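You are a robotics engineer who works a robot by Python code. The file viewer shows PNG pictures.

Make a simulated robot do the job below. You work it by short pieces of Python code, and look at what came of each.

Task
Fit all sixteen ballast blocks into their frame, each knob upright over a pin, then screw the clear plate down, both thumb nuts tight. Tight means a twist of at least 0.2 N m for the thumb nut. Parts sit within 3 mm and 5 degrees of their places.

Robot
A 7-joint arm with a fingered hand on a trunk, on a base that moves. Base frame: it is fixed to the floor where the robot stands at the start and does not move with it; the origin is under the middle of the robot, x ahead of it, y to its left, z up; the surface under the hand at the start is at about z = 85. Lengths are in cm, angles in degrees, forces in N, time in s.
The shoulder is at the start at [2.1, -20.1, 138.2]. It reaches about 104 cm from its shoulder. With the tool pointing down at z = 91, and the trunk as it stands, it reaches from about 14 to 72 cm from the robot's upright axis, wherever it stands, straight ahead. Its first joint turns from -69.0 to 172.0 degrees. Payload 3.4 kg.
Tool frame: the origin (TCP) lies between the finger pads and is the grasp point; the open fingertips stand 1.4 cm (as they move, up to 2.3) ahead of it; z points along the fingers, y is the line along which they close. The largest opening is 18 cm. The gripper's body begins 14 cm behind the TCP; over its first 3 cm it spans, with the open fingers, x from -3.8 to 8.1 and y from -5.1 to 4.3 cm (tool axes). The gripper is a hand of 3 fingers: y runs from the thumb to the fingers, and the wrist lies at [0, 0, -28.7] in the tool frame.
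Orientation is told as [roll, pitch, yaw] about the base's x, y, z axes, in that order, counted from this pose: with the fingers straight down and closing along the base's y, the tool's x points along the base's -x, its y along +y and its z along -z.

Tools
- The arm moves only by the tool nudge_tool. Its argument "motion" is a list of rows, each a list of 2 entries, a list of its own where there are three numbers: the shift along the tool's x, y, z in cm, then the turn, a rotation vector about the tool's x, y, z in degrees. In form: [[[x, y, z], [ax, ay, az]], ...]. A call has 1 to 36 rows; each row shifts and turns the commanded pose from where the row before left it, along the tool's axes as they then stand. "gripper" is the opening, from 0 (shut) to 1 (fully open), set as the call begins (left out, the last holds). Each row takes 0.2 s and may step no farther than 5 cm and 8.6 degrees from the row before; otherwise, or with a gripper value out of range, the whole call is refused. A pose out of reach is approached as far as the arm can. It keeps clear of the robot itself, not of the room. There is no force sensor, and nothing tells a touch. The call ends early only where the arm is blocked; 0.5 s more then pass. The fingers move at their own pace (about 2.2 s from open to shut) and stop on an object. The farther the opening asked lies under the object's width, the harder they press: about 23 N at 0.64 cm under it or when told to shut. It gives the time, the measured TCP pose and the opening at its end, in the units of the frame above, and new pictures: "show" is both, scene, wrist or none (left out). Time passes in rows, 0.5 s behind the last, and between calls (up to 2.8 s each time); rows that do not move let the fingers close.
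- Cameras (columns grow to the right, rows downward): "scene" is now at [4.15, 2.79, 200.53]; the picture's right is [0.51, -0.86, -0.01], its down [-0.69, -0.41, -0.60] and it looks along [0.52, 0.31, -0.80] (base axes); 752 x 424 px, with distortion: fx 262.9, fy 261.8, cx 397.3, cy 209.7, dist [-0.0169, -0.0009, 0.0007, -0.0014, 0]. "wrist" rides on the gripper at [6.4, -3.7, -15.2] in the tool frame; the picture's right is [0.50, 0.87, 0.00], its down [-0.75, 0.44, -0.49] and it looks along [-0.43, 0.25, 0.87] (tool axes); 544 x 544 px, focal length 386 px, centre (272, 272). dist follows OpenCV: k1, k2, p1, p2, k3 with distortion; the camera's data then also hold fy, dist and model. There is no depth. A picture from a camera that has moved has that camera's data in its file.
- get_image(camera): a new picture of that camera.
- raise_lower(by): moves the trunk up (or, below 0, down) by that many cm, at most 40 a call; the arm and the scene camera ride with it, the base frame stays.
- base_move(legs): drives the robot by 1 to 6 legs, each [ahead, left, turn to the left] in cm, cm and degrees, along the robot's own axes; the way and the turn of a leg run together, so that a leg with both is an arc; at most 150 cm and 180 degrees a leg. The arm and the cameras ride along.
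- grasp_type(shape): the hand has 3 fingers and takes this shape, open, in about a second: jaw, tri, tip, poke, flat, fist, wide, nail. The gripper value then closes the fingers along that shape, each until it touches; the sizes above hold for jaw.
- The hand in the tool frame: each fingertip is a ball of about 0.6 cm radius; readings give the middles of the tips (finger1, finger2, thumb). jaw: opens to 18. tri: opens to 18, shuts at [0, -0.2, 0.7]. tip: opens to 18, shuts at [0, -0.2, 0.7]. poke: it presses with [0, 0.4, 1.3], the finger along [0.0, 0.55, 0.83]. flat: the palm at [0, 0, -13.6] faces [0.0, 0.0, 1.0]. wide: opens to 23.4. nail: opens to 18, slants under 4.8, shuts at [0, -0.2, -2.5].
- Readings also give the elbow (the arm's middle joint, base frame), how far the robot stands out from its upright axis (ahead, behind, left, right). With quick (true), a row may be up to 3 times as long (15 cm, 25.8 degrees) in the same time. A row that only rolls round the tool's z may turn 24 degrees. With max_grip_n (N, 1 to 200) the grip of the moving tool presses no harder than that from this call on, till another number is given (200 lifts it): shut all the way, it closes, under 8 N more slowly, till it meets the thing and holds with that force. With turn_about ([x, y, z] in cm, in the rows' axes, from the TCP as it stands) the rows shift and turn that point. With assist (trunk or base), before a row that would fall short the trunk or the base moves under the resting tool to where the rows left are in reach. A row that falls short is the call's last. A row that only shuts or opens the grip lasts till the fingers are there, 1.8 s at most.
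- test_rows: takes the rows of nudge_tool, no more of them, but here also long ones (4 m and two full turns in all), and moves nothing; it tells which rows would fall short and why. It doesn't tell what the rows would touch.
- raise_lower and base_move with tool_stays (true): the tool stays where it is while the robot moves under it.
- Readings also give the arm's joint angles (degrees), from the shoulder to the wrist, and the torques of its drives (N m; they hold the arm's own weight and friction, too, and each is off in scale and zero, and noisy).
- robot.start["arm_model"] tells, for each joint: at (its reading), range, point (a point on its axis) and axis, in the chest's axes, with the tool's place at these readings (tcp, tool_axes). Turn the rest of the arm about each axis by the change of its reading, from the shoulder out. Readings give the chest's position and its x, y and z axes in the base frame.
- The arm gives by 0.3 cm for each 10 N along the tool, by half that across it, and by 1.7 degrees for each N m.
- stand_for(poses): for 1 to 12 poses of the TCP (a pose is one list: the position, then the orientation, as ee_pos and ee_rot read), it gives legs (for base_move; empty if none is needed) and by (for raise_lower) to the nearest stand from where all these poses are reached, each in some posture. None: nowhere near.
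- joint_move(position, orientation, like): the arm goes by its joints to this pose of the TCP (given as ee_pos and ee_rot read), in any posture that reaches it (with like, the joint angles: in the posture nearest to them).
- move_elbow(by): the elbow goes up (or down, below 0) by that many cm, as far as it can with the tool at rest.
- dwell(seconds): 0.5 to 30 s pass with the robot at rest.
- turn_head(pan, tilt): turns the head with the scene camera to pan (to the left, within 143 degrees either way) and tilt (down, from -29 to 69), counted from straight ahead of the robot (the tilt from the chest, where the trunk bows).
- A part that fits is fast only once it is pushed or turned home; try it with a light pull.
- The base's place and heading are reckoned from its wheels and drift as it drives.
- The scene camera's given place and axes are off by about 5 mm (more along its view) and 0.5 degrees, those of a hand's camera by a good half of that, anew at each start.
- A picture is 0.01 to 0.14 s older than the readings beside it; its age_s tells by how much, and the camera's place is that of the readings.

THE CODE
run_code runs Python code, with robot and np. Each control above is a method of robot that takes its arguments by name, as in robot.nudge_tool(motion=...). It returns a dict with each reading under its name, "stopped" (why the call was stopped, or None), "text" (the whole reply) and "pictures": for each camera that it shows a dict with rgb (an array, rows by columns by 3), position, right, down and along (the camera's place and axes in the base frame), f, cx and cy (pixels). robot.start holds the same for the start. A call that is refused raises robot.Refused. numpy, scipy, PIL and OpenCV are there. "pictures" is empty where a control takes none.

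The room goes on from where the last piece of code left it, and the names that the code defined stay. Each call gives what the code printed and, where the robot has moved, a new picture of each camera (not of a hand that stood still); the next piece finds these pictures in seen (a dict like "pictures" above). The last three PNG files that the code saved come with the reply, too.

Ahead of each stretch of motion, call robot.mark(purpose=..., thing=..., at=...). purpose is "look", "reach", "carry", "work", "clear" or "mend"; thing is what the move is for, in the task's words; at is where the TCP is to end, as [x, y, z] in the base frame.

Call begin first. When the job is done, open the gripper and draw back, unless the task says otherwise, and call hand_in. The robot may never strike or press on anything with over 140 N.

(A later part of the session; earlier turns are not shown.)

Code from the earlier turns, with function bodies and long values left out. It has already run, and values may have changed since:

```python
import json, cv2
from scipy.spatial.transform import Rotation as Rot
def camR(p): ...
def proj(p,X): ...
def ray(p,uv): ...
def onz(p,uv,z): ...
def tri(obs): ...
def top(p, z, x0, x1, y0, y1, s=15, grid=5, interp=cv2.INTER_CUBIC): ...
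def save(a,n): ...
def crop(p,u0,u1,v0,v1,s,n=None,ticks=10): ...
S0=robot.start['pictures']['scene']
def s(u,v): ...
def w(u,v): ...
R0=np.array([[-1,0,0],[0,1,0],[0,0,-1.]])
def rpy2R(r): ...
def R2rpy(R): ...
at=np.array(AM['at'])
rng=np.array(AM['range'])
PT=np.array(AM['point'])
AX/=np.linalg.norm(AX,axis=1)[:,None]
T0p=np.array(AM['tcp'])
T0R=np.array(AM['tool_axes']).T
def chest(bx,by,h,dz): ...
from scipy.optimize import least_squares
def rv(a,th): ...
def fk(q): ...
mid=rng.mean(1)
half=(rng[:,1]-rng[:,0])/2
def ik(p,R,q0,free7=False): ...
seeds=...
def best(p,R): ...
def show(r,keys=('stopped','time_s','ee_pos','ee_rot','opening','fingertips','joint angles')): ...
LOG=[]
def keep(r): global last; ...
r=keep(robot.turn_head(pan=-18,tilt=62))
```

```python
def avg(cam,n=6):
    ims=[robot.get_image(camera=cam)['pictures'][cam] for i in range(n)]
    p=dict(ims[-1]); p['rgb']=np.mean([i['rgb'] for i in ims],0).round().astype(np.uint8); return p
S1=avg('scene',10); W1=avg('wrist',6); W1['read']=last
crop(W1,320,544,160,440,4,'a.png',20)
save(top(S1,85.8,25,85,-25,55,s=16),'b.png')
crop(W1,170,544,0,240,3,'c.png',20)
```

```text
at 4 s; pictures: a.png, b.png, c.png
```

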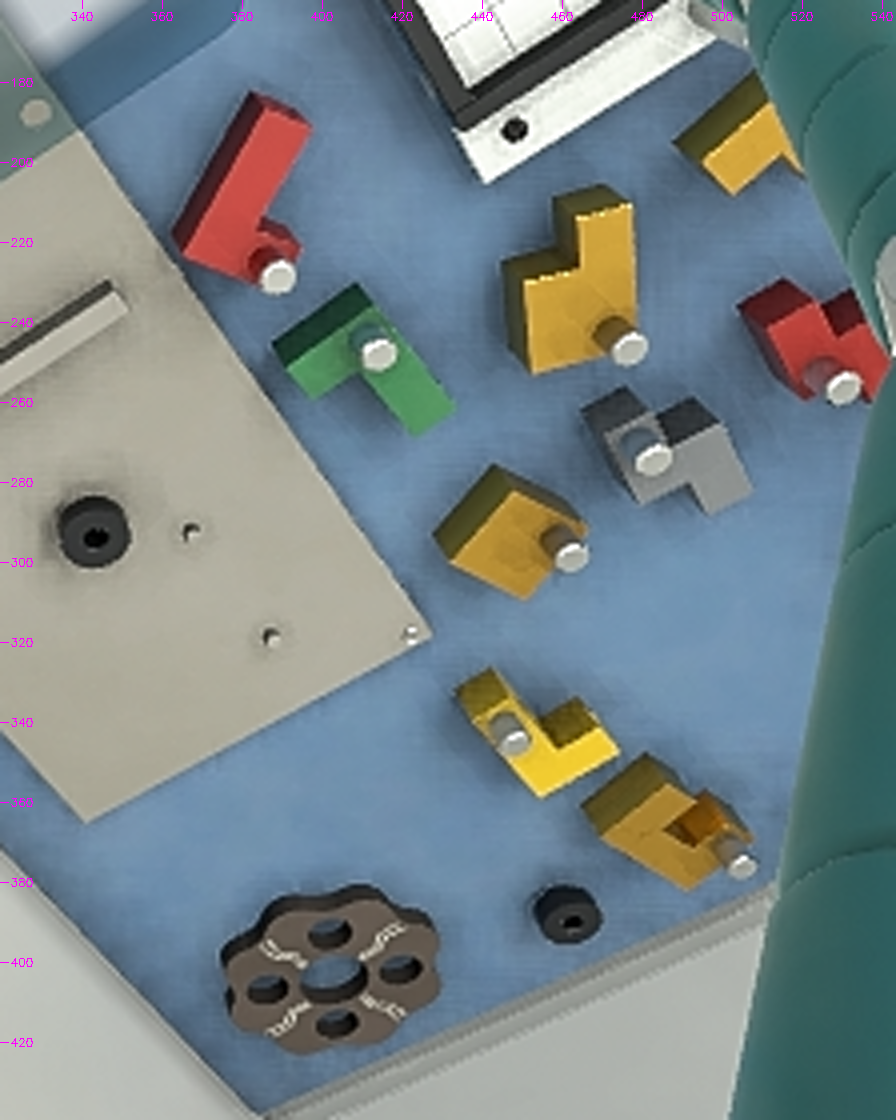

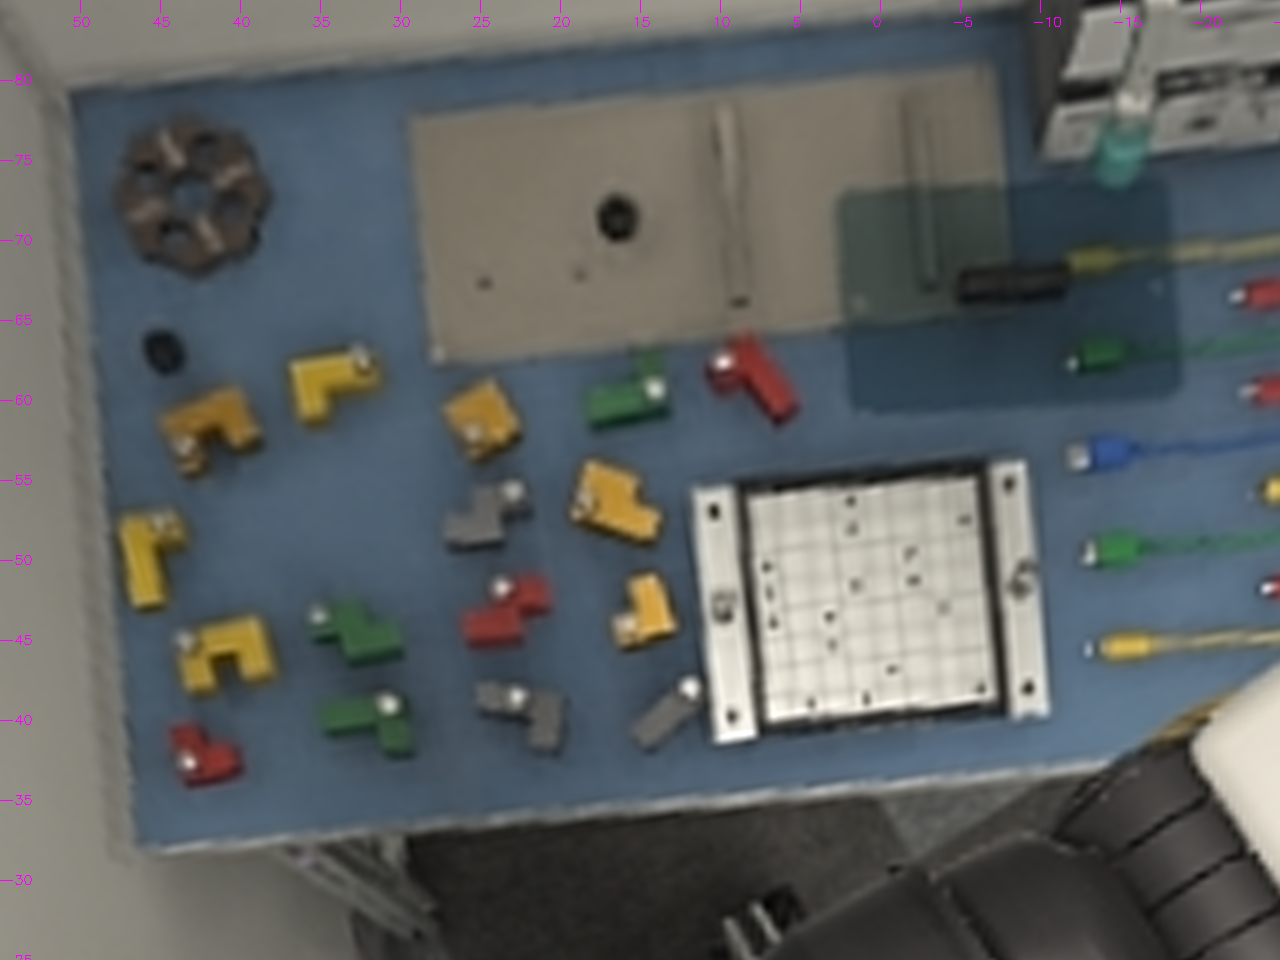

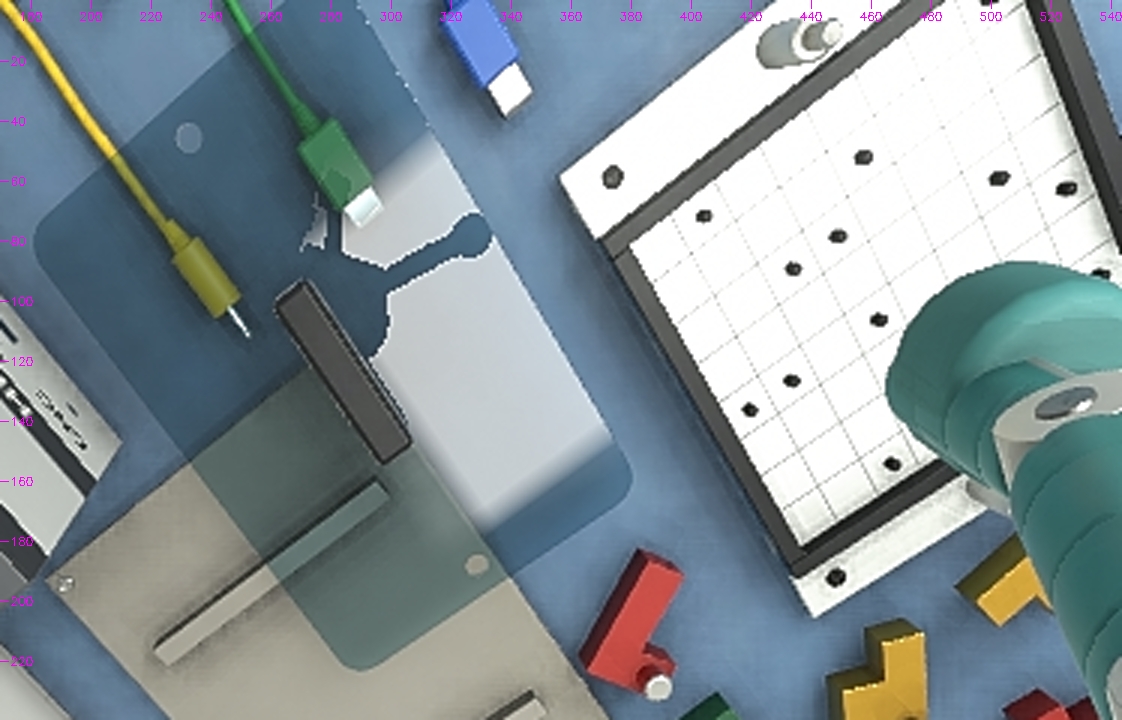

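```python
pins=[(0,3),(1,3),(1,7),(2,0),(3,0),(4,0),(2,5),(3,5),(3,3),(4,2),(5,2),(4,6),(6,4),(7,3),(7,1),(7,7)]
# cells (row down = -x, col right = -y), knob first
SH={'redL':[(0,-1),(0,0),(1,0),(2,0)],'greenL1':[(0,2),(0,0),(0,1),(-1,2)],'yelL1':[(0,2),(0,0),(0,1),(1,0)],'yelL2':[(0,1),(0,0),(1,0),(2,0)],
'greenL2':[(0,2),(0,0),(0,1),(1,2)],'greyL':[(0,1),(0,0),(0,2),(1,2)],'orU':[(1,0),(0,0),(0,1),(0,2),(1,2)],'yelU':[(0,0),(0,1),(0,2),(1,0),(1,2)],
'orO':[(1,0),(0,0),(0,1),(1,1)],'orP':[(1,0),(0,0),(0,1),(1,1),(1,2)],'greyS':[(0,2),(0,1),(1,0),(1,1)],'redS':[(0,1),(0,2),(1,0),(1,1)],
'greenZ':[(0,0),(0,1),(1,1),(1,2)],'orV':[(1,0),(0,1),(1,1)],'redV':[(1,0),(0,0),(1,1)],'greyI':[(0,2),(0,0),(0,1)]}
SH={k:[(r-v[0][0],c-v[0][1]) for r,c in v] for k,v in SH.items()}
def rotc(cs,k):
    for _ in range(k%4): cs=[(-c,r) for r,c in cs]   # 90 deg anticlockwise seen from above
    return cs
PL=[]
for n,cs in SH.items():
    for k in range(4):
        for p in pins:
            cc=[(p[0]+r,p[1]+c) for r,c in rotc(cs,k)]
            if all(0<=r<8 and 0<=c<8 for r,c in cc) and not any(x in pins for x in cc[1:]):
                PL.append((n,k,p,frozenset(cc+[n])))
sols=[]
def solve(items,opts,cur):
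    if not items: sols.append(list(cur)); return
    it=min(items,key=lambda i:sum(i in o[3] for o in opts))
    for o in [o for o in opts if it in o[3]]:
        solve(items-o[3],[x for x in opts if not x[3]&o[3]],cur+[o])
solve(frozenset([(r,c) for r in range(8) for c in range(8)]+list(SH)),PL,[])
print(len(PL),len(sols))
for so in sols[:4]:
    G=[['']*8 for _ in range(8)]
    for n,k,p,cc in so:
        for x in cc:
            if x!=n: G[x[0]][x[1]]=n+('*' if x==p else '')
    print('\n'.join(' '.join('%-9s'%g for g in row) for row in G)); print([(n,k,p) for n,k,p,_ in so])
```

```text
372 1
yelU      yelU      greyL     greyL*    greyL     yelL2     yelL2     yelL2    
yelU      orP       orP       orP*      greyL     redS      redS      yelL2*   
yelU*     yelU      orP       orP       redS      redS*     greyS     greyS    
greyI*    greyI     greyI     greenZ*   greenZ    greyS*    greyS     orV      
redV*     redV      redL*     redL      greenZ    greenZ    orV*      orV      
redV      greenL1   greenL1*  redL      orU       orU       orU       greenL2  
orO       orO       greenL1   redL      orU*      yelL1     orU       greenL2  
orO       orO*      greenL1   yelL1*    yelL1     yelL1     greenL2   greenL2* 
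[('yelU', 1, (2, 0)), ('greyI', 2, (3, 0)), ('orP', 2, (1, 3)), ('greyL', 0, (0, 3)), ('yelL2', 3, (1, 7)), ('redS', 2, (2, 5)), ('greyS', 2, (3, 5)), ('orV', 0, (4, 6)), ('greenZ', 0, (3, 3)), ('redL', 0, (4, 2)), ('yelL1', 2, (7, 3)), ('orU', 0, (6, 4)), ('greenL2', 3, (7, 7)), ('orO', 1, (7, 1)), ('redV', 3, (4, 0)), ('greenL1', 1, (5, 2))]
at 4 s; pictures: none, as the robot has not moved
```

```python
SOL={n:(k,p) for n,k,p,_ in sols[0]}
CMD={'p':np.array(last['ee_pos'],float),'R':rpy2R(last['ee_rot']),'yaw':27.3}
def Rz(a): return Rot.from_euler('z',a,degrees=True).as_matrix()
def plan(wps,vmax=4.5,wmax=8.3,blend=3.0,v0=1.2,v1=0.8,acc=1.3,start=None):
    """wps: list of (pos, yaw[, tilt rotvec in base, deg]); returns list of (p,R,yaw)"""
    st=start or CMD
    t0=Rot.from_matrix(st['R']@(Rz(st['yaw'])@R0).T).as_rotvec(degrees=True)
    P=[np.r_[st['p'],st['yaw'],t0]]+[np.r_[w[0],w[1],(w[2] if len(w)>2 else [0,0,0])] for w in wps]
    P=np.array(P,float); k=vmax/wmax
    def dist(d): return np.maximum(np.linalg.norm(d[...,:3],axis=-1),k*np.sqrt(d[...,3]**2+(d[...,4:]**2).sum(-1)))
    pts=[P[0]]
    for i in range(1,len(P)-1):
        a,b=P[i]-P[i-1],P[i+1]-P[i]; la,lb=dist(a),dist(b)
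        if la<1e-6 or lb<1e-6: continue
        r=min(blend,la*.45,lb*.45); A=P[i]-a*r/la; B=P[i]+b*r/lb
        for t in np.linspace(0,1,9): pts.append((1-t)**2*A+2*t*(1-t)*P[i]+t*t*B)
    pts.append(P[-1]); pts=np.array(pts)
    s=np.r_[0,np.cumsum(dist(np.diff(pts,axis=0)))]; L=s[-1]
    n=1
    while True:
        st_=np.minimum(np.minimum(v0+acc*np.arange(n),v1+acc*np.arange(n)[::-1]),vmax)
        if st_.sum()>=L: break
        n+=1
    ss=np.cumsum(st_)*L/st_.sum()
    Q=np.array([np.interp(ss,s,pts[:,j]) for j in range(7)]).T
    return [(q[:3],Rot.from_rotvec(q[4:],degrees=True).as_matrix()@Rz(q[3])@R0,q[3]) for q in Q]
def rows_of(path,start=None):
    st=start or CMD; p,R=st['p'],st['R']; rows=[]
    for pp,RR,_ in path:
        rows.append([(R.T@(pp-p)).round(4).tolist(),Rot.from_matrix(R.T@RR).as_rotvec(degrees=True).round(4).tolist()]); p,R=pp,RR
    return rows
def run(path,show_='none',**kw):
    r=None
    for i in range(0,len(path),36):
        seg=path[i:i+36]
        r=keep(robot.nudge_tool(motion=rows_of(seg),show=show_,**kw))
        CMD.update(p=seg[-1][0].copy(),R=seg[-1][1],yaw=seg[-1][2])
        r['cmd']=dict(CMD)
        if r['stopped']: print('STOPPED',r['stopped']); break
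    e=np.array(r['ee_pos'])-CMD['p']; er=Rot.from_matrix(rpy2R(r['ee_rot'])@CMD['R'].T).as_rotvec(degrees=True)
    print('t',r['time_s'],'pos',r['ee_pos'],'rot',r['ee_rot'],'err',e,er,'open',r['opening'],'q',r['joint angles'])
    return r
pa=plan([((49,1,101),70),((55,40,95),120)])
print(len(pa)); print(robot.test_rows(motion=rows_of(pa))['text'])
def ikw(P,yaw,q0=None):
    c=np.array(last['chest position']); Rc=np.array(last['chest axes']).T
    return ik(Rc.T@(np.array(P)-c),Rc.T@rpy2R([0,0,yaw]),np.array(last['joint angles']) if q0 is None else np.array(q0,float))
print(ikw((49,1,101),70),ikw((49,1,101),70,[80,70,-85,120,-90,80,100]))
```

```text
18
would fall short: row 12, 13, 14, 15, 16, 17, 18 (row 12: joint 1, 2 at its end (1 is at the shoulder); short by 3.2 cm and 4.0 degrees; another posture of the arm reaches the last pose; with assist the robot looks for a place from which the rows are in reach)
fingertips at the last pose, as now bent (base frame): [[54.7, 30.4, 94.3], [46.4, 44.8, 94.2], [63.0, 44.8, 94.3]]
(array([-44.59, 123.04,  18.75, 130.05, -90.6 ,  52.22, 105.82]), np.float64(0.004595573602814598)) (array([  72.02,   76.38,  -85.07,  130.29, -101.45,   83.12,  101.8 ]), np.float64(0.0034262011507670206))
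at 4 s; pictures: scene, wrist
```

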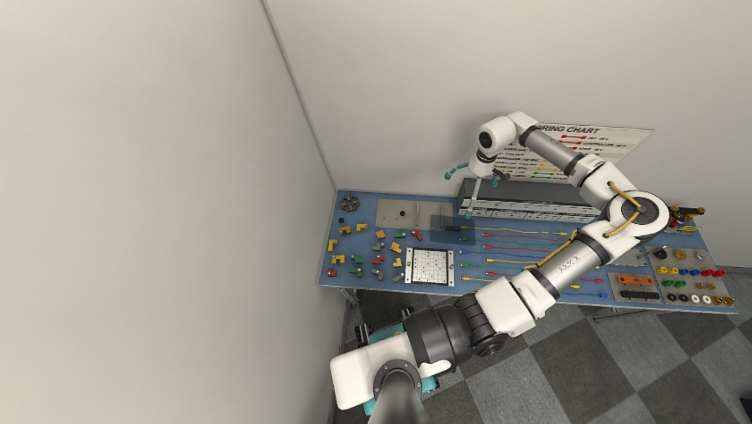

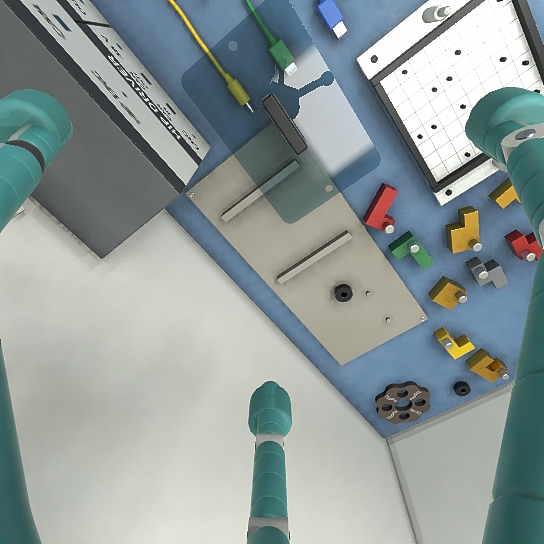

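```python
qg,e=ikw((48.5,-3,100),60,[80,70,-85,120,-90,80,100]); print(qg,e)
q0=np.array(last['joint angles']); c=np.array(last['chest position']); Rc=np.array(last['chest axes']).T
for t in np.linspace(0,1,9):
    x,R,pts,_=fk(q0+(qg-q0)*t); print((Rc@x+c).round(1),R2rpy(Rc@R).round(0),(Rc@pts[3]+c).round(0))
```

```text
[  56.96   83.76  -72.36  132.03 -102.92   80.99  106.13] 0.003928799972397216
[ 67.5  -8.9 119. ] [-0. -0. 27.] [ 43. -35. 153.]
[ 65.3 -12.2 116.2] [-1.  1. 27.] [ 41. -37. 151.]
[ 62.8 -13.9 113.1] [-1.  2. 28.] [ 40. -39. 149.]
[ 60.2 -14.2 109.9] [-1.  3. 30.] [ 39. -40. 146.]
[ 57.6 -13.1 106.9] [ 0.  3. 34.] [ 39. -41. 143.]
[ 55.1 -11.1 104.3] [ 1.  3. 39.] [ 39. -41. 140.]
[ 52.7  -8.5 102.3] [ 1.  3. 45.] [ 40. -40. 138.]
[ 50.5  -5.7 100.9] [ 1.  1. 52.] [ 42. -39. 136.]
[ 48.5  -3.  100. ] [ 0.  0. 60.] [ 44. -38. 135.]
at 4 s; pictures: none, as the robot has not moved
```

```python
robot.mark(purpose='look',thing='frame and ballast blocks',at=[48.5,-3,100])
r=keep(robot.joint_move(position=[48.5,-3,100],orientation=[0,0,60],like=[80,76,-90,131,-97,88,106])); print(r['text'])
CMD.update(p=np.array([48.5,-3,100.]),R=rpy2R([0,0,60]),yaw=60.)
W2=avg('wrist',6); W2['read']=last
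print({a:b for a,b in W2.items() if a not in('rgb','read')})
crop(W2,0,544,0,544,2,'a.png',50)
```

```text
time_s: 8.6
ee_pos: [48.46, -3.01, 99.99]
ee_rot: [0.0, 0.1, 59.9]
opening: 18.02
shape: jaw
fingertips: [[8.28, 4.74, 0.63], [-8.25, 4.83, 0.69], [0.03, -9.62, 0.72]]
joint angles: [68.5, 83.0, -84.2, 132.5, -102.7, 80.6, 107.9]
joint torques: [8.18, 5.12, 7.03, 2.16, 0.65, 0.0, 0.04]
elbow: [44.01, -37.37, 135.62]
trunk travel left (down, up): [-48.7, 5.5]
robot x, y, heading: [8.92, 10.01, 27.3]
stands out: [39.5, 28.4, 26.6, 66.0]
chest position: [9.65, 9.13, 138.27]
chest axes: [[0.8879, 0.4601, -0.0032], [-0.4601, 0.8879, 0.0055], [0.0053, -0.0034, 1.0]]
head pan, tilt: [-18.0, 62.1]
{'position': array([ 48.58, -10.38, 115.21]), 'right': array([-1.,  0.,  0.]), 'down': array([0.  , 0.87, 0.49]), 'along': array([-0.  ,  0.49, -0.87]), 'f': 386.3, 'cx': 272.0, 'cy': 272.0, 'age_s': 0.03}
at 9 s; pictures: scene, wrist, a.png
```

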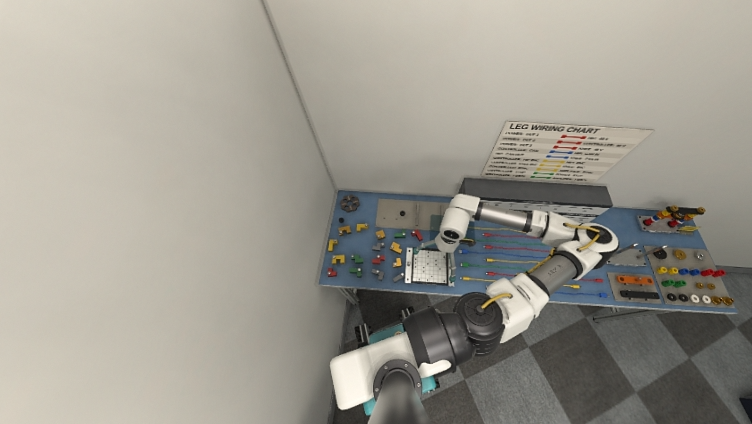

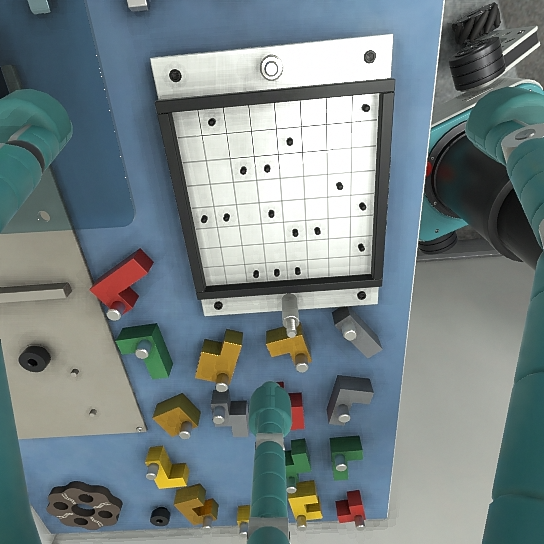

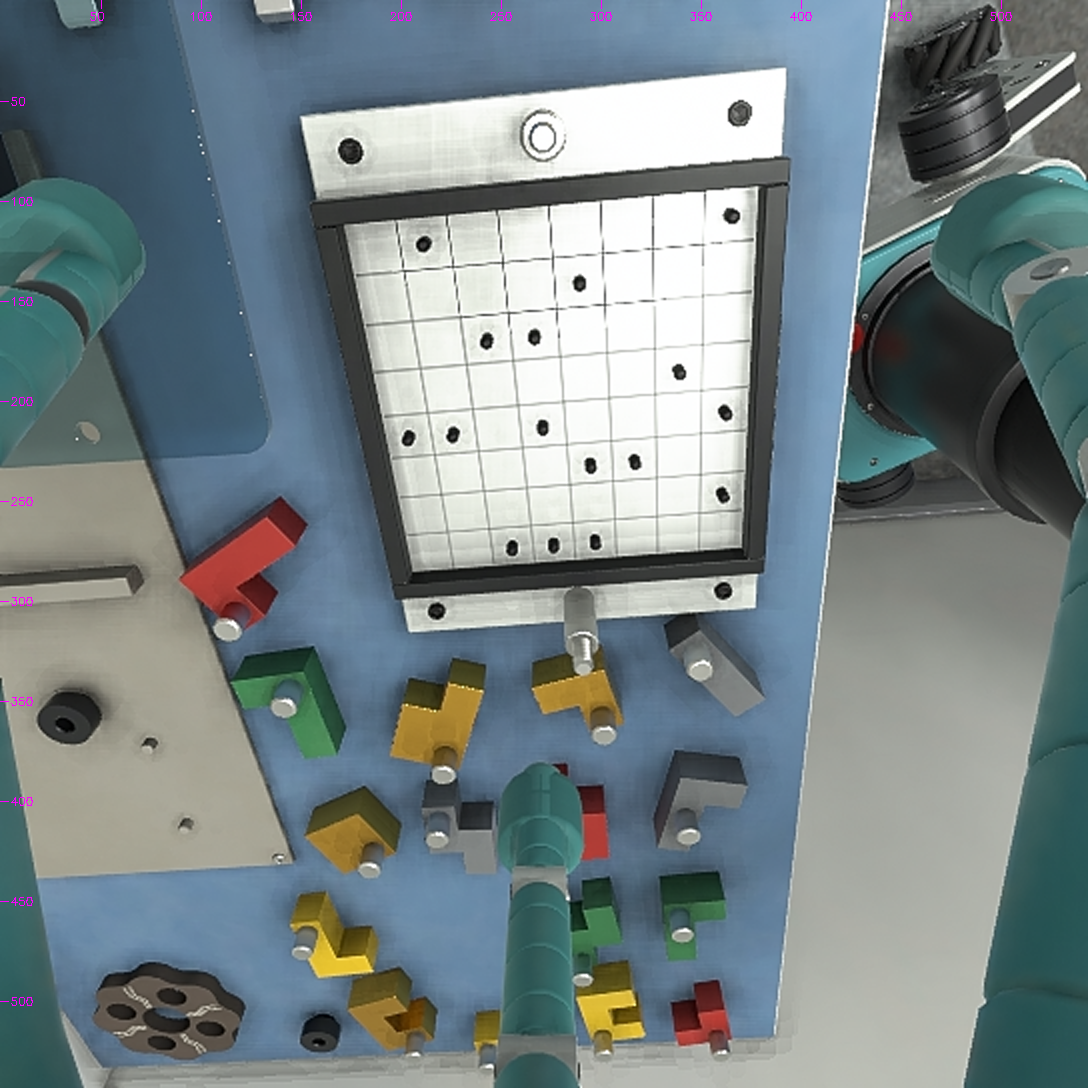

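```python
crop(W2,80,250,240,400,7,'a.png',10)
crop(W2,240,400,240,440,6,'b.png',10)
crop(W2,140,410,25,160,5,'c.png',10)
```

```text
at 9 s; pictures: a.png, b.png, c.png
```

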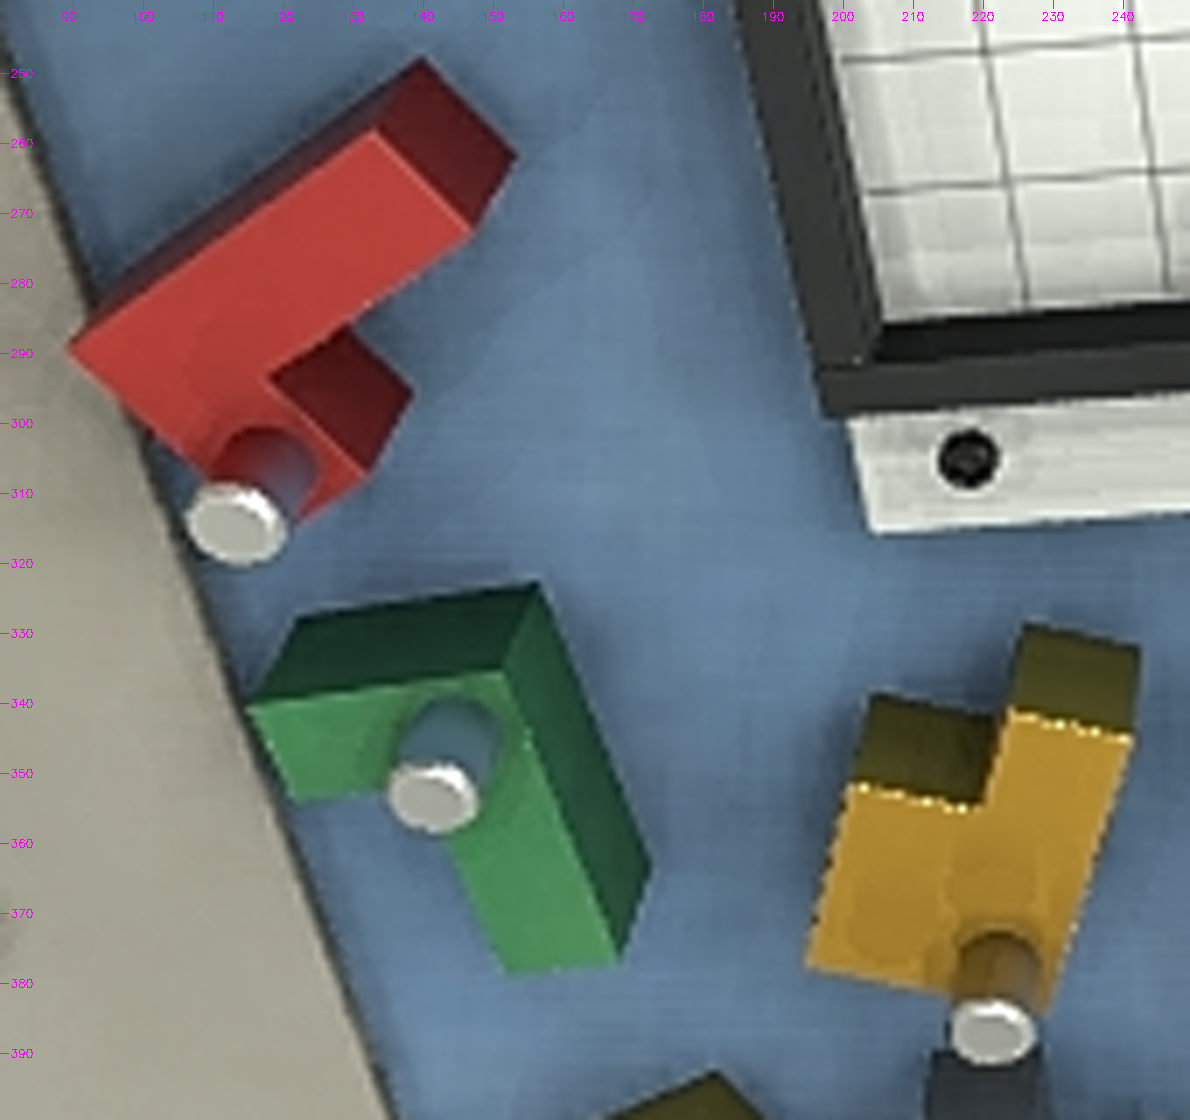

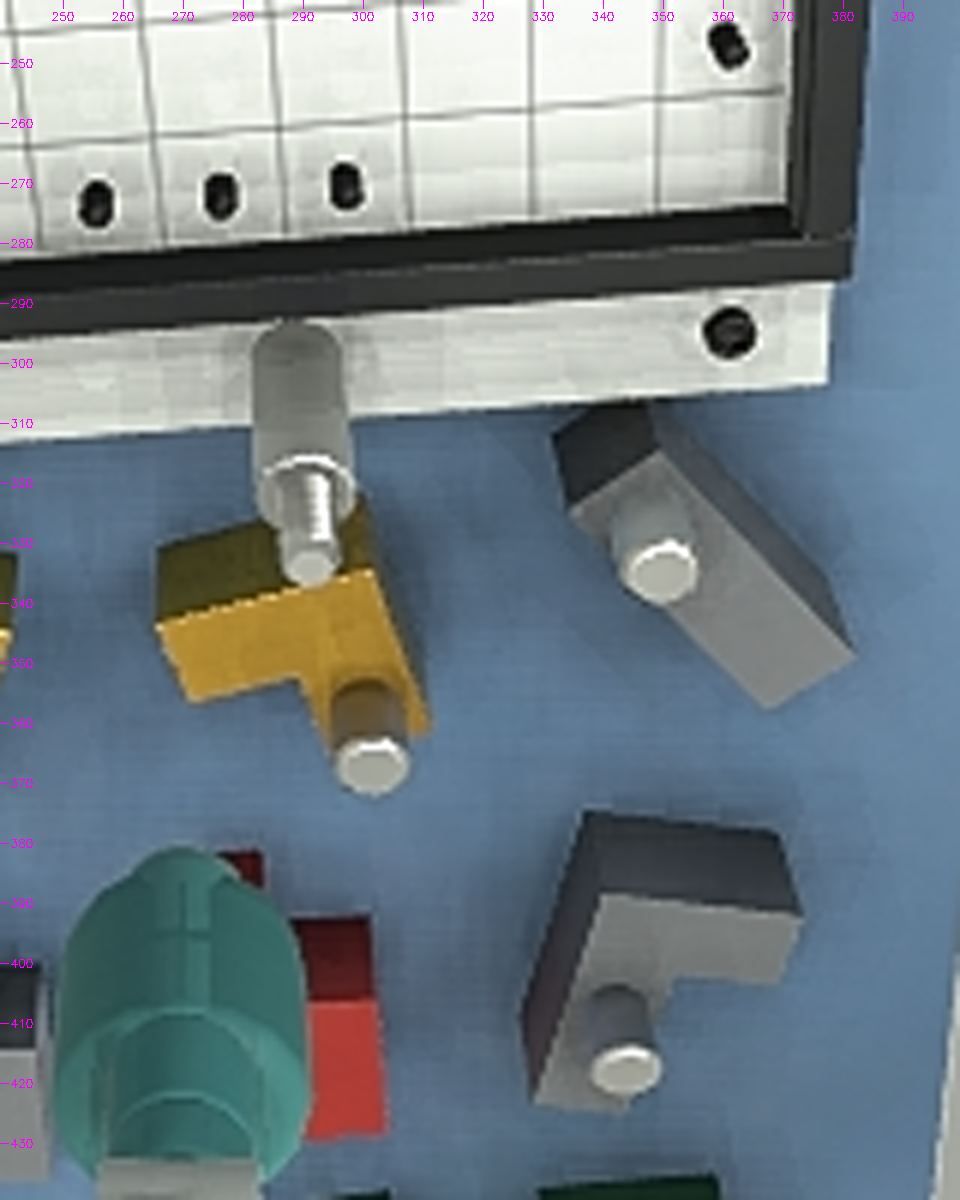

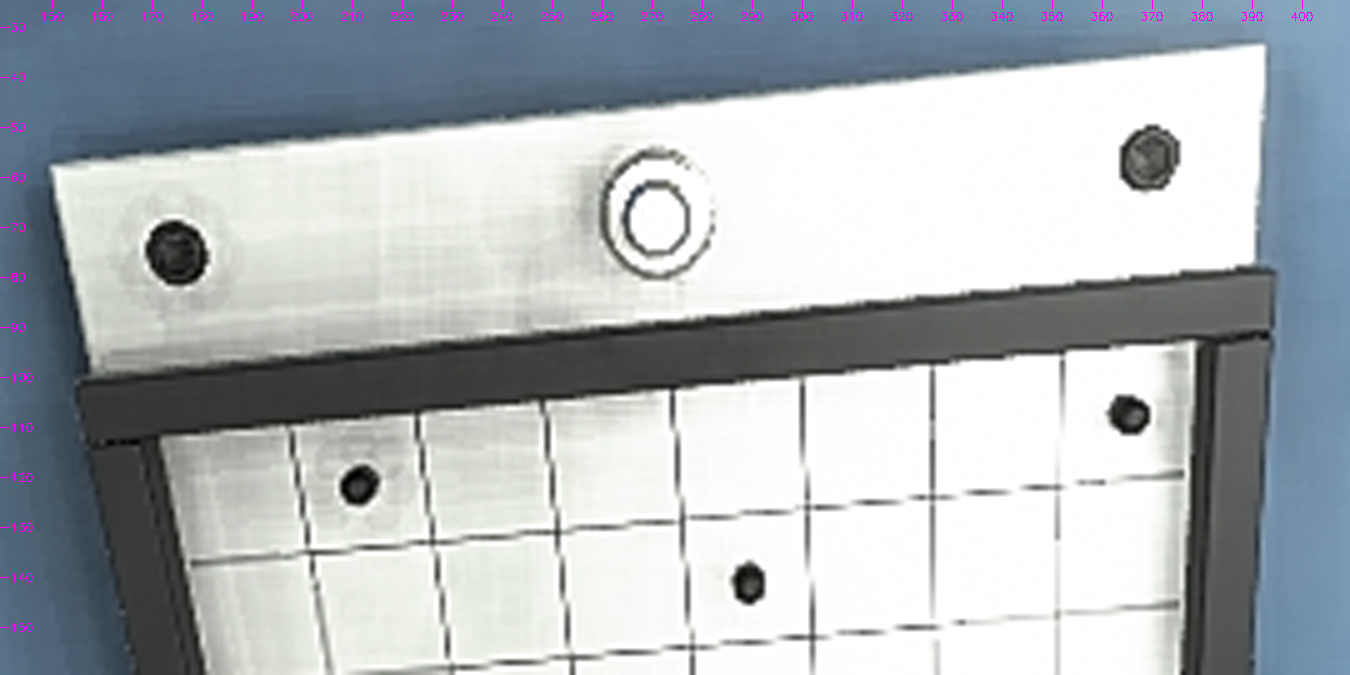

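```python
def cv(u0,v0,s): return lambda u,v: np.array([u0+(u+.5)/s-.5,v0+(v+.5)/s-.5])
a1=cv(320,160,4); a2=cv(80,240,7); b2=cv(240,240,6); c1=cv(170,0,3); c2=cv(140,25,5); f2=cv(0,0,2)
for n,a,b in [('red top corner',a1(181,256),a2(67,349)),('red top c2',a1(268,98),a2(374,129)),('red top c3',a1(312,127),a2(473,229)),('red bot c2',a1(251,91),a2(422,57)),('red knob',a1(277,275),a2(236,524)),
 ('green knob',a1(379,352),a2(432,798)),('green top',a1(415,436),a2(506,974)),('green top2',a1(455,407),a2(619,960)),('green bot',a1(357,283),a2(540,581)),('green top3',a1(372,314),a2(503,671)),('P knob',a1(629,346),a2(993,1031)),
 ('base corner',c1(813,617),a2(871,534)),('base c2',c1(558,176),c2(50,165)),('wall corner',c1(598,242),c2(77,381)),('stud top',c1(826,33),c2(657,219)),('nut top',a1(96,535),f2(65,723)),('nut2',a1(573,921),f2(317,1039)),('hole',c1(477,564),f2(89,432))]:
    print(n,*tri([(W1,a),(W2,b)]))
```

```text
red top corner [64.22  7.17 87.12] [array([0.1, 0.1]), array([-0.1, -0.2])]
red top c2 [59.68  3.73 87.74] [array([0.6, 0.7]), array([-0.3, -1.4])]
red top c3 [58.9   5.37 87.36] [array([0.1, 0.1]), array([-0.1, -0.2])]
red bot c2 [59.86  4.07 85.41] [array([0., 0.]), array([-0., -0.])]
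red knob [61.93  8.69 88.64] [array([0.2, 0.2]), array([-0.1, -0.4])]
green knob [60.26 12.93 88.72] [array([0.2, 0.1]), array([-0.1, -0.3])]
green top [60.37 17.46 87.32] [array([-0.2, -0.1]), array([0.1, 0.2])]
green top2 [58.77 17.19 87.28] [array([0.1, 0. ]), array([-0. , -0.1])]
green bot [59.63 12.15 85.31] [array([-0.2, -0.2]), array([0.1, 0.4])]
green top3 [59.79 12.59 86.76] [array([-0.5, -0.4]), array([0.3, 0.8])]
P knob [53.36 17.08 88.74] [array([-0., -0.]), array([0., 0.])]
base corner [54.83 10.63 86.22] [array([0.1, 0.1]), array([-0.1, -0.2])]
base c2 [ 56.59 -10.24  86.04] [array([0.2, 1. ]), array([ 0.1, -1.6])]
wall corner [56.42 -7.67 86.83] [array([0.2, 0.6]), array([ 0., -1.])]
stud top [48.57 -9.75 90.74] [array([0.1, 1.3]), array([ 0.5, -2.1])]
nut top [71.55 15.26 87.16] [array([0.1, 0.1]), array([-0. , -0.1])]
nut2 [63.67 43.73 86.7 ] [array([-0.9, -0.5]), array([0.6, 1.1])]
hole [65.88  0.3  87.48] [array([0.2, 0.3]), array([-0.1, -0.6])]
at 9 s; pictures: none, as the robot has not moved
```

```python
from scipy.ndimage import map_coordinates, gaussian_filter
D=dict(pitch=1.8,g=0.08,h=1.8,kr=0.58,kh=1.4,zt=85.3,fz=0.4,wh=1.0,wt=0.7,wg=0.05,px=9.4,pr=0.65,ph=3.3,sr=0.35,sh=4.8,pinh=0.4)
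HE=np.zeros(6)   # camera-frame correction: shift (cm), rotvec (deg)
def cam(p,he=None):
    he=HE if he is None else he
    R=camR(p).T; q=dict(p); q['position']=np.asarray(p['position'])+R@he[:3]
    R2=R@Rot.from_rotvec(he[3:],degrees=True).as_matrix(); q['right'],q['down'],q['along']=R2.T; return q
def outline(name):
    cs=[(-r,-c) for r,c in SH[name]]; E={}
    for x,y in cs:
        if (x,y-1) not in cs: E[(x-.5,y-.5)]=(x+.5,y-.5)
        if (x+1,y) not in cs: E[(x+.5,y-.5)]=(x+.5,y+.5)
        if (x,y+1) not in cs: E[(x+.5,y+.5)]=(x-.5,y+.5)
        if (x-1,y) not in cs: E[(x-.5,y+.5)]=(x-.5,y-.5)
    s0=next(iter(E)); L=[s0]
    while E[L[-1]]!=s0: L.append(E[L[-1]])
    L=np.array(L); V=[];N=[]
    for i in range(len(L)):
        a=L[i]-L[i-1]; b=L[(i+1)%len(L)]-L[i]
        if not np.allclose(a,b): V.append(L[i]); N.append([a[1]+b[1],-a[0]-b[0]])
    return np.array(V),np.array(N)
OUT={n:outline(n) for n in SH}
def bverts(n,d): return OUT[n][0]*d['pitch']-OUT[n][1]*d['g']
def bsegs(n,d):
    V=bverts(n,d); m=len(V); S=[]
    for i in range(m):
        a,b=V[i],V[(i+1)%m]
        S+= [[[*a,d['h']],[*b,d['h']]],[[*a,0],[*b,0]],[[*a,0],[*a,d['h']]]]
    return np.array(S)
def bboxes(n,d):
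    cs=[(-r,-c) for r,c in SH[n]]; B=[]; hw=d['pitch']/2-d['g']; P=d['pitch']
    for x,y in cs:
        for dx,dy in ((1,0),(0,1),(1,1)):
            if all((x+i,y+j) in cs for i in range(dx+1) for j in range(dy+1)): B.append([[x*P-hw,y*P-hw,0],[(x+dx)*P+hw,(y+dy)*P+hw,d['h']]])
    return np.array(B)
def fsegs(d):
    P=d['pitch']; S=[];K=[]
    for i in range(-3,4):
        S+=[[[i*P,-3.9*P,0],[i*P,3.9*P,0]],[[-3.9*P,i*P,0],[3.9*P,i*P,0]]]; K+=[1,1]
    a=4*P+d['wg']; b=a+d['wt']
    for e,z in ((a,0),(a,d['wh']),(b,d['wh'])):
        C=[(e,e),(-e,e),(-e,-e),(e,-e)]
        for i in range(4): S.append([[*C[i],z],[*C[(i+1)%4],z]]); K.append(0)
    return np.array(S),np.array(K)
def fboxes(d):
    a=4*d['pitch']+d['wg']; b=a+d['wt']; h=d['wh']
    return np.array([[[a,-b,0],[b,b,h]],[[-b,-b,0],[-a,b,h]],[[-b,a,0],[b,b,h]],[[-b,-b,0],[b,-a,h]]])
def pose(v):
    R=Rz(v[3]) if len(v)<6 else Rot.from_rotvec([v[4],v[5],0],degrees=True).as_matrix()@Rz(v[3])
    return np.array(v[:3],float),R
def cellxy(p,d=None): P=(d or D)['pitch']; return np.array([(3.5-p[0])*P,(3.5-p[1])*P,0])
def hitbox(X,C,t,R,B,eps=0.02):
    o=(X-t)@R; dr=(C-X)@R; hit=np.zeros(len(X),bool)
    for lo,hi in B:
        with np.errstate(divide='ignore',invalid='ignore'):
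            t1=(lo+eps-o)/dr; t2=(hi-eps-o)/dr
        tn=np.minimum(t1,t2).max(1); tf=np.maximum(t1,t2).min(1); hit|=(tf>np.maximum(tn,0))&(tn<1)
    return hit
def hitcap(X,C,A,B,r):
    # does the segment X->C pass within r of the segment A-B
    hit=np.zeros(len(X),bool); dr=C-X; dr=dr/np.linalg.norm(dr,axis=1)[:,None]
    for s_ in np.linspace(0,1,max(2,int(np.linalg.norm(B-A)/r*2)+1)):
        w_=A+(B-A)*s_-X; tt=np.maximum((w_*dr).sum(1),0); hit|=np.linalg.norm(w_-dr*tt[:,None],axis=1)<r
    return hit
def occluded(X,C,blocks,F,d,own=None):
    hit=np.zeros(len(X),bool)
    for n,v in blocks.items():
        t,R=pose(v)
        hit|=hitbox(X,C,t,R,bboxes(n,d),0.02 if n==own else -0.06)
        hit|=hitcap(X,C,t+R@[0,0,d['h']+.3],t+R@[0,0,d['h']+d['kh']-.25],d['kr']+.17)
    t,R=pose(F); hit|=hitbox(X,C,t,R,fboxes(d),0.02 if own=='frame' else -0.05)
    for sg in(1,-1): hit|=hitcap(X,C,t+R@[0,sg*d['px'],0],t+R@[0,sg*d['px'],d['sh']],d['pr']+.15)
    return hit
def fingermask(p):
    if 'mask' in p: return p['mask']
    hsv=cv2.cvtColor(p['rgb'],cv2.COLOR_RGB2HSV); m=((hsv[...,0]>=80)&(hsv[...,0]<=97)&(hsv[...,1]>70)).astype(np.uint8)
    m=cv2.morphologyEx(m,cv2.MORPH_OPEN,np.ones((5,5),np.uint8))
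    n,lab,stt,_=cv2.connectedComponentsWithStats(m); m=np.isin(lab,[i for i in range(1,n) if stt[i,4]>500]).astype(np.uint8)
    m=cv2.morphologyEx(m,cv2.MORPH_CLOSE,np.ones((21,21),np.uint8)); p['mask']=cv2.dilate(m,np.ones((7,7),np.uint8))>0; return p['mask']
def measure(p,segs,kinds,t,R,blocks,F,d,own,win,step=4,he=None):
    c=cam(p,he); C=c['position']; idx=[];fr=[]
    Sw=segs@R.T+t; U=proj(c,Sw)
    for i in range(len(segs)):
        L=np.linalg.norm(U[i,1]-U[i,0]); n=int((L-5)/step)
        if n>=1 and L<2000: f=(2.5+(np.arange(n)+.5)*(L-5)/n)/L; idx+=[i]*n; fr+=list(f)
    if not idx: return None
    idx=np.array(idx); fr=np.array(fr); X=Sw[idx,0]+(Sw[idx,1]-Sw[idx,0])*fr[:,None]
    uv=proj(c,X); T=U[idx,1]-U[idx,0]; T/=np.linalg.norm(T,axis=1)[:,None]; N=np.c_[-T[:,1],T[:,0]]
    ok=((uv>6)&(uv<537)).all(1)&((X-C)@c['along']>1)
    ok&=~occluded(X,C,blocks,F,d,own)
    ui=np.clip(uv.round().astype(int),0,543); ok&=~fingermask(p)[ui[:,1],ui[:,0]]
    idx,fr,uv,N,T=idx[ok],fr[ok],uv[ok],N[ok],T[ok]
    if len(idx)==0: return None
    if 'fl' not in p: p['fl']=gaussian_filter(p['rgb'].astype(float),(0.6,0.6,0))
    o=np.arange(-win-1.5,win+1.51,.25); prof=0
    for tt in(-1.3,0,1.3):
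        G=uv[:,None]+N[:,None]*o[None,:,None]+T[:,None]*tt
        prof=prof+np.stack([map_coordinates(p['fl'][...,k],[G[...,1],G[...,0]],order=1,mode='nearest') for k in range(3)],-1)/3
    gr=np.linalg.norm(prof[:,8:-4]-prof[:,4:-8],axis=-1); g_=prof.mean(-1); ln=(g_[:,12:]+g_[:,:-12])/2-g_[:,6:-6]
    sc=np.where(kinds[idx][:,None]==1,ln*2,gr); oo=o[6:-6]
    j=np.argmax(sc*(1-.35*(oo/win)**2),1); ar=np.arange(len(j))
    for _ in range(3):
        j=np.clip(j,1,len(oo)-2); j=j+(sc[ar,j+1]>sc[ar,j])*1-(sc[ar,j-1]>sc[ar,j])*1
    good=(j>0)&(j<len(oo)-1); j=np.clip(j,1,len(oo)-2)
    y0,y1,y2=sc[ar,j-1],sc[ar,j],sc[ar,j+1]; off=oo[j]+.25*np.clip(.5*(y0-y2)/np.minimum(y0-2*y1+y2,-1e-6),-1,1)
    good&=y1>7
    return dict(p=p,idx=idx[good],fr=fr[good],uv=(uv+N*off[:,None])[good],N=N[good],w=np.minimum(1,y1[good]/20))
def resid(m,segs,t,R,c):
    S=segs[m['idx']]; X=(S[:,0]+(S[:,1]-S[:,0])*m['fr'][:,None])@R.T+t
    return ((proj(c,X)-m['uv'])*m['N']).sum(1)*m['w']
def draw(p,blocks,F,box=None,s=2,name='a.png',d=None,extra=None):
    d=d or D; c=cam(p); u0,u1,v0,v1=box or (0,544,0,544); o=crop(p,u0,u1,v0,v1,s,None,0).copy()
    L=[(n,bsegs(n,d),v,(255,0,255)) for n,v in blocks.items()]+[('frame',fsegs(d)[0],F,(0,200,255))]
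    for n,S,v,col in L:
        t,R=pose(v); X=np.concatenate([a+(b-a)*np.linspace(0,1,int(np.linalg.norm(b-a)/.2)+2)[:,None] for a,b in S])
        if n!='frame': th=np.linspace(0,6.28,20); X=np.r_[X,np.c_[d['kr']*np.cos(th),d['kr']*np.sin(th),0*th+d['h']+d['kh']]]
        X=X@R.T+t; vis=~occluded(X,c['position'],blocks,F,d,n)
        if n!='frame': vis[-20:]=True
        for u,v_ in (proj(c,X[vis])-[u0,v0]+.5)*s:
            if 0<=u<o.shape[1] and 0<=v_<o.shape[0]: cv2.circle(o,(int(u),int(v_)),1,col,-1)
    if extra is not None:
        for u,v_ in (proj(c,extra)-[u0,v0]+.5)*s: cv2.circle(o,(int(u),int(v_)),1,(255,255,0),-1)
    save(o,name)
# first guesses: knob tops in W2 and headings from the top view
K2={'redL':(228,628),'greenL1':(283,706),'yelL1':(302,950),'yelL2':(487,1060),'greenL2':(682,933),'greyL':(688,835),'orU':(415,1049),'yelU':(604,1050),'orO':(370,868),'orP':(444,773),'greyS':(437,838),'greenZ':(582,977),'orV':(604,734),'redV':(721,1050),'greyI':(699,669)}
Y0={'redL':36,'greenL1':9,'yelL1':8,'yelL2':10,'greenL2':8,'greyL':-4,'orU':21,'yelU':10,'orO':27,'orP':-17,'greyS':1,'redS':4,'greenZ':9,'orV':14,'redV':10,'greyI':43}
BL={n:np.r_[onz(W2,f2(*uv),88.6)[:2],85.3,Y0[n]] for n,uv in K2.items()}
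BL['redS']=np.r_[BL['greyS'][:2]+[-5.9,.7],85.3,4]
FR=np.r_[onz(W2,f2(564,392),85.8)[:2],85.8,4.4]
print(FR,{n:v.round(1).tolist() for n,v in BL.items()})
draw(W2,BL,FR,(60,420,20,544),2.5)
```

```text
[47.78 -0.63 85.8   4.4 ] {'redL': [61.9, 8.7, 85.3, 36.0], 'greenL1': [60.3, 13.0, 85.3, 9.0], 'yelL1': [62.2, 30.9, 85.3, 8.0], 'yelL2': [52.3, 42.3, 85.3, 10.0], 'greenL2': [41.0, 29.4, 85.3, 8.0], 'greyL': [41.4, 21.5, 85.3, -4.0], 'orU': [56.7, 41.0, 85.3, 21.0], 'yelU': [44.9, 41.2, 85.3, 10.0], 'orO': [57.6, 23.9, 85.3, 27.0], 'orP': [53.3, 17.1, 85.3, -17.0], 'greyS': [54.0, 21.7, 85.3, 1.0], 'greenZ': [46.4, 33.5, 85.3, 9.0], 'orV': [45.8, 14.7, 85.3, 14.0], 'redV': [37.5, 41.2, 85.3, 10.0], 'greyI': [41.8, 10.9, 85.3, 43.0], 'redS': [48.1, 22.4, 85.3, 4.0]}
at 9 s; pictures: a.png
```

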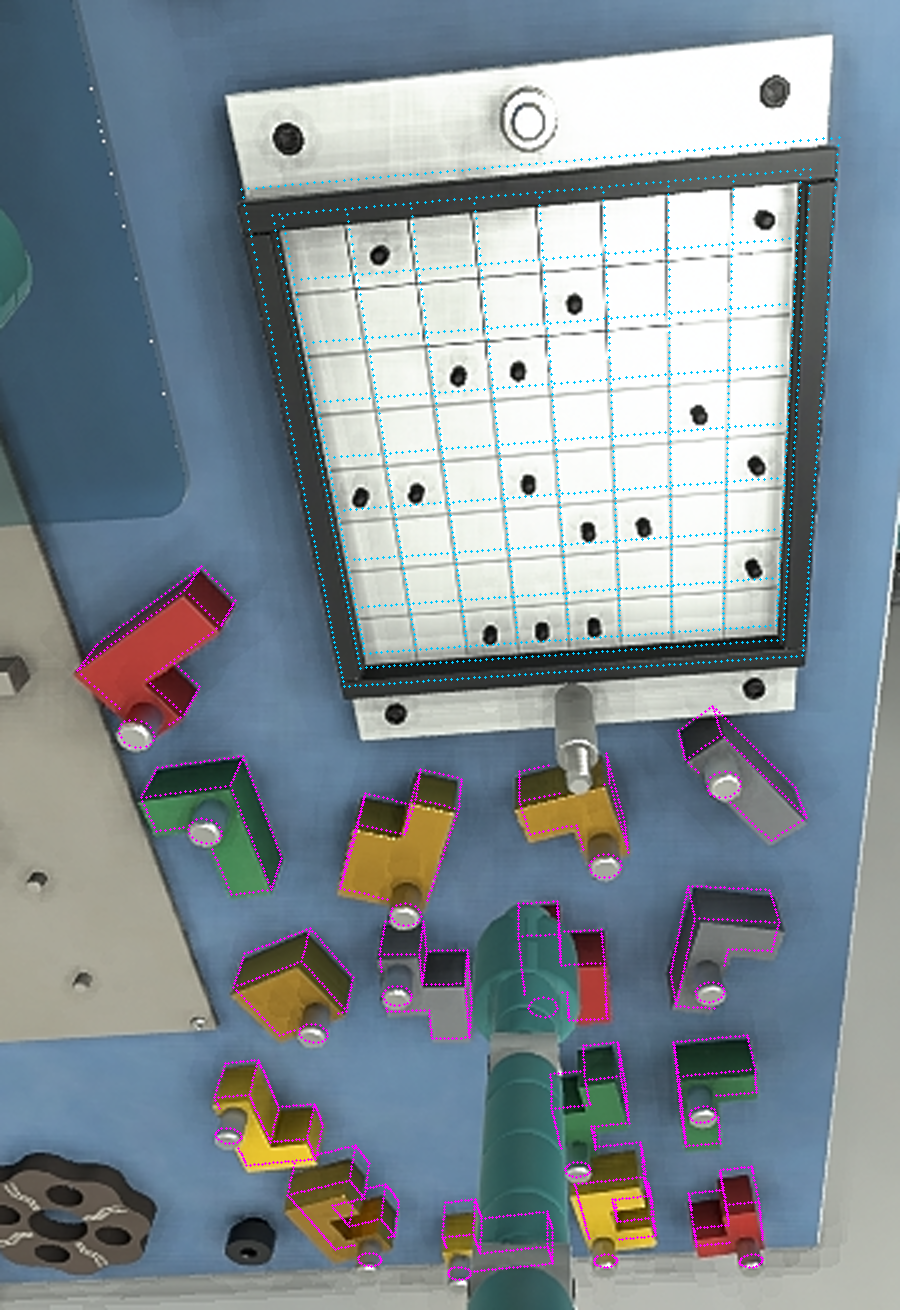

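```python
def pinblobs(p,F,blocks,skip=(),he=None,win=7):
    c=cam(p,he); t,R=pose(F); out=[]; g=p['rgb'].astype(float).mean(-1); fm=fingermask(p)
    gs=gaussian_filter(g,1.5)
    for pn in pins:
        if pn in skip: continue
        X=t+R@(cellxy(pn)+[0,0,D['pinh']/2]); uv=proj(c,X); dist=(X-c['position'])@c['along']; rp=0.42*386/dist
        if dist<1 or (uv<rp+win+3).any() or (uv>540-rp-win).any(): continue
        ring=X+np.array([[.4,0,-.2],[-.4,0,-.2],[0,.4,-.2],[0,-.4,-.2],[0,0,.2]])
        if occluded(ring,c['position'],blocks,F,D,'frame').any(): continue
        u,v=uv.round().astype(int); sub=gs[v-win:v+win+1,u-win:u+win+1]; j=np.unravel_index(sub.argmin(),sub.shape); cc=np.array([u-win+j[1],v-win+j[0]],float)
        for _ in range(3):
            m=int(rp)+2; u,v=cc.round().astype(int); vv,uu=np.mgrid[v-m:v+m+1,u-m:u+m+1]; vv=np.clip(vv,0,543);uu=np.clip(uu,0,543); sub=g[vv,uu]
            hi=np.percentile(sub,75); lo=np.percentile(sub,5); w_=np.clip((hi-sub)/(hi-lo+1e-6)*2-.5,0,1)*((uu-cc[0])**2+(vv-cc[1])**2<(rp+1)**2)
            cc=np.array([(uu*w_).sum(),(vv*w_).sum()])/(w_.sum()+1e-9)
        if fm[vv,uu].any() or hi-lo<40: continue
        out.append((pn,cc))
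    return out
def fitframe_pins(p,F,blocks={}):
    ob=pinblobs(p,F,blocks); c=cam(p)
    def f(v):
        t,R=pose(v); return np.concatenate([proj(c,t+R@(cellxy(pn)+[0,0,D['pinh']/2]))-uv for pn,uv in ob])
    r=least_squares(f,F,loss='soft_l1',f_scale=.5); return r.x,len(ob),np.sqrt(np.mean(r.fun**2))
for p in (W2,W1): print(fitframe_pins(p,FR))
def fitblock(n,views,v0,blocks,F,free=(0,1,3),wins=(4,2.5,1.5,1.5),prior=None,he=None):
    v=np.array(v0,float); free=list(free); S=bsegs(n,D); K=np.zeros(len(S)); v00=v.copy()
    for win in wins:
        t,R=pose(v); bl=dict(blocks); bl[n]=v
        ms=[m for m in (measure(p,S,K,t,R,bl,F,D,n,win,3,he) for p in views) if m and len(m['idx'])]
        if not ms or sum(len(m['idx']) for m in ms)<8: return v,0,9
        cs=[cam(m['p'],he) for m in ms]
        def f(x):
            vv=v.copy(); vv[free]=x; t,R=pose(vv)
            return np.concatenate([resid(m,S,t,R,c) for m,c in zip(ms,cs)]+[(x-v00[free])/(np.array(prior if prior is not None else [2,2,2,20,10,10])[free])*.3])
        r=least_squares(f,v[free],loss='cauchy',f_scale=max(.35,win/5)); v[free]=r.x
    return v,len(r.fun),np.median(np.abs(r.fun))*1.48
for n in BL:
    for p in (W2,W1):
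        v,k,e=fitblock(n,[p],BL[n],BL,FR); print(n,v,k,round(e,2),end=' | ')
    print()
```

```text
(array([47.81, -0.29, 86.  ,  4.78]), 16, np.float64(0.06795001334728605))
(array([47.76, -0.51, 86.34,  4.7 ]), 8, np.float64(3.4752500658387158))
redL [62.04  8.84 85.3  35.2 ] 76 0.46 | redL [61.97  8.75 85.3  34.97] 46 0.32 | 
greenL1 [60.36 13.13 85.3   9.62] 68 0.54 | greenL1 [60.3  13.08 85.3   9.97] 44 0.42 | 
yelL1 [62.34 31.33 85.3   9.46] 50 0.33 | yelL1 [62.3  31.47 85.3   9.33] 31 0.42 | 
yelL2 [52.26 42.32 85.3  10.  ] 0 9 | yelL2 [52.26 42.32 85.3  10.  ] 0 9 | 
greenL2 [40.94 29.76 85.3   6.67] 49 0.42 | greenL2 [40.98 29.4  85.3   8.  ] 0 9 | 
greyL [41.32 21.71 85.3  -9.49] 54 0.43 | greyL [41.36 21.48 85.3  -4.  ] 0 9 | 
orU [56.66 40.34 85.3  22.07] 21 0.41 | orU [57.38 40.42 85.3  23.3 ] 17 0.18 | 
yelU [44.91 42.17 85.3  11.6 ] 41 0.29 | yelU [44.86 41.19 85.3  10.  ] 0 9 | 
orO [57.75 24.23 85.3  29.3 ] 45 0.44 | orO [57.65 24.2  85.3  30.7 ] 33 0.46 | 
orP [ 53.46  17.35  85.3  -15.84] 65 0.42 | orP [ 53.36  17.32  85.3  -16.68] 41 0.57 | 
greyS [54.06 21.92 85.3   2.28] 34 0.35 | greyS [53.98 21.95 85.3   3.98] 34 0.43 | 
greenZ [46.32 33.98 85.3  12.96] 32 0.34 | greenZ [46.42 33.47 85.3   9.  ] 0 9 | 
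orV [45.82 14.8  85.3  19.45] 35 0.33 | orV [45.67 14.7  85.3  21.07] 22 0.29 | 
redV [37.38 42.14 85.3  14.49] 33 0.34 | redV [37.5  41.22 85.3  10.  ] 0 9 | 
greyI [41.73 11.05 85.3  41.21] 51 0.32 | greyI [41.84 10.92 85.3  43.  ] 0 9 | 
redS [47.96 22.64 85.3   5.61] 24 0.17 | redS [47.9  22.56 85.3   4.79] 24 0.29 |
at 9 s; pictures: none, as the robot has not moved
```

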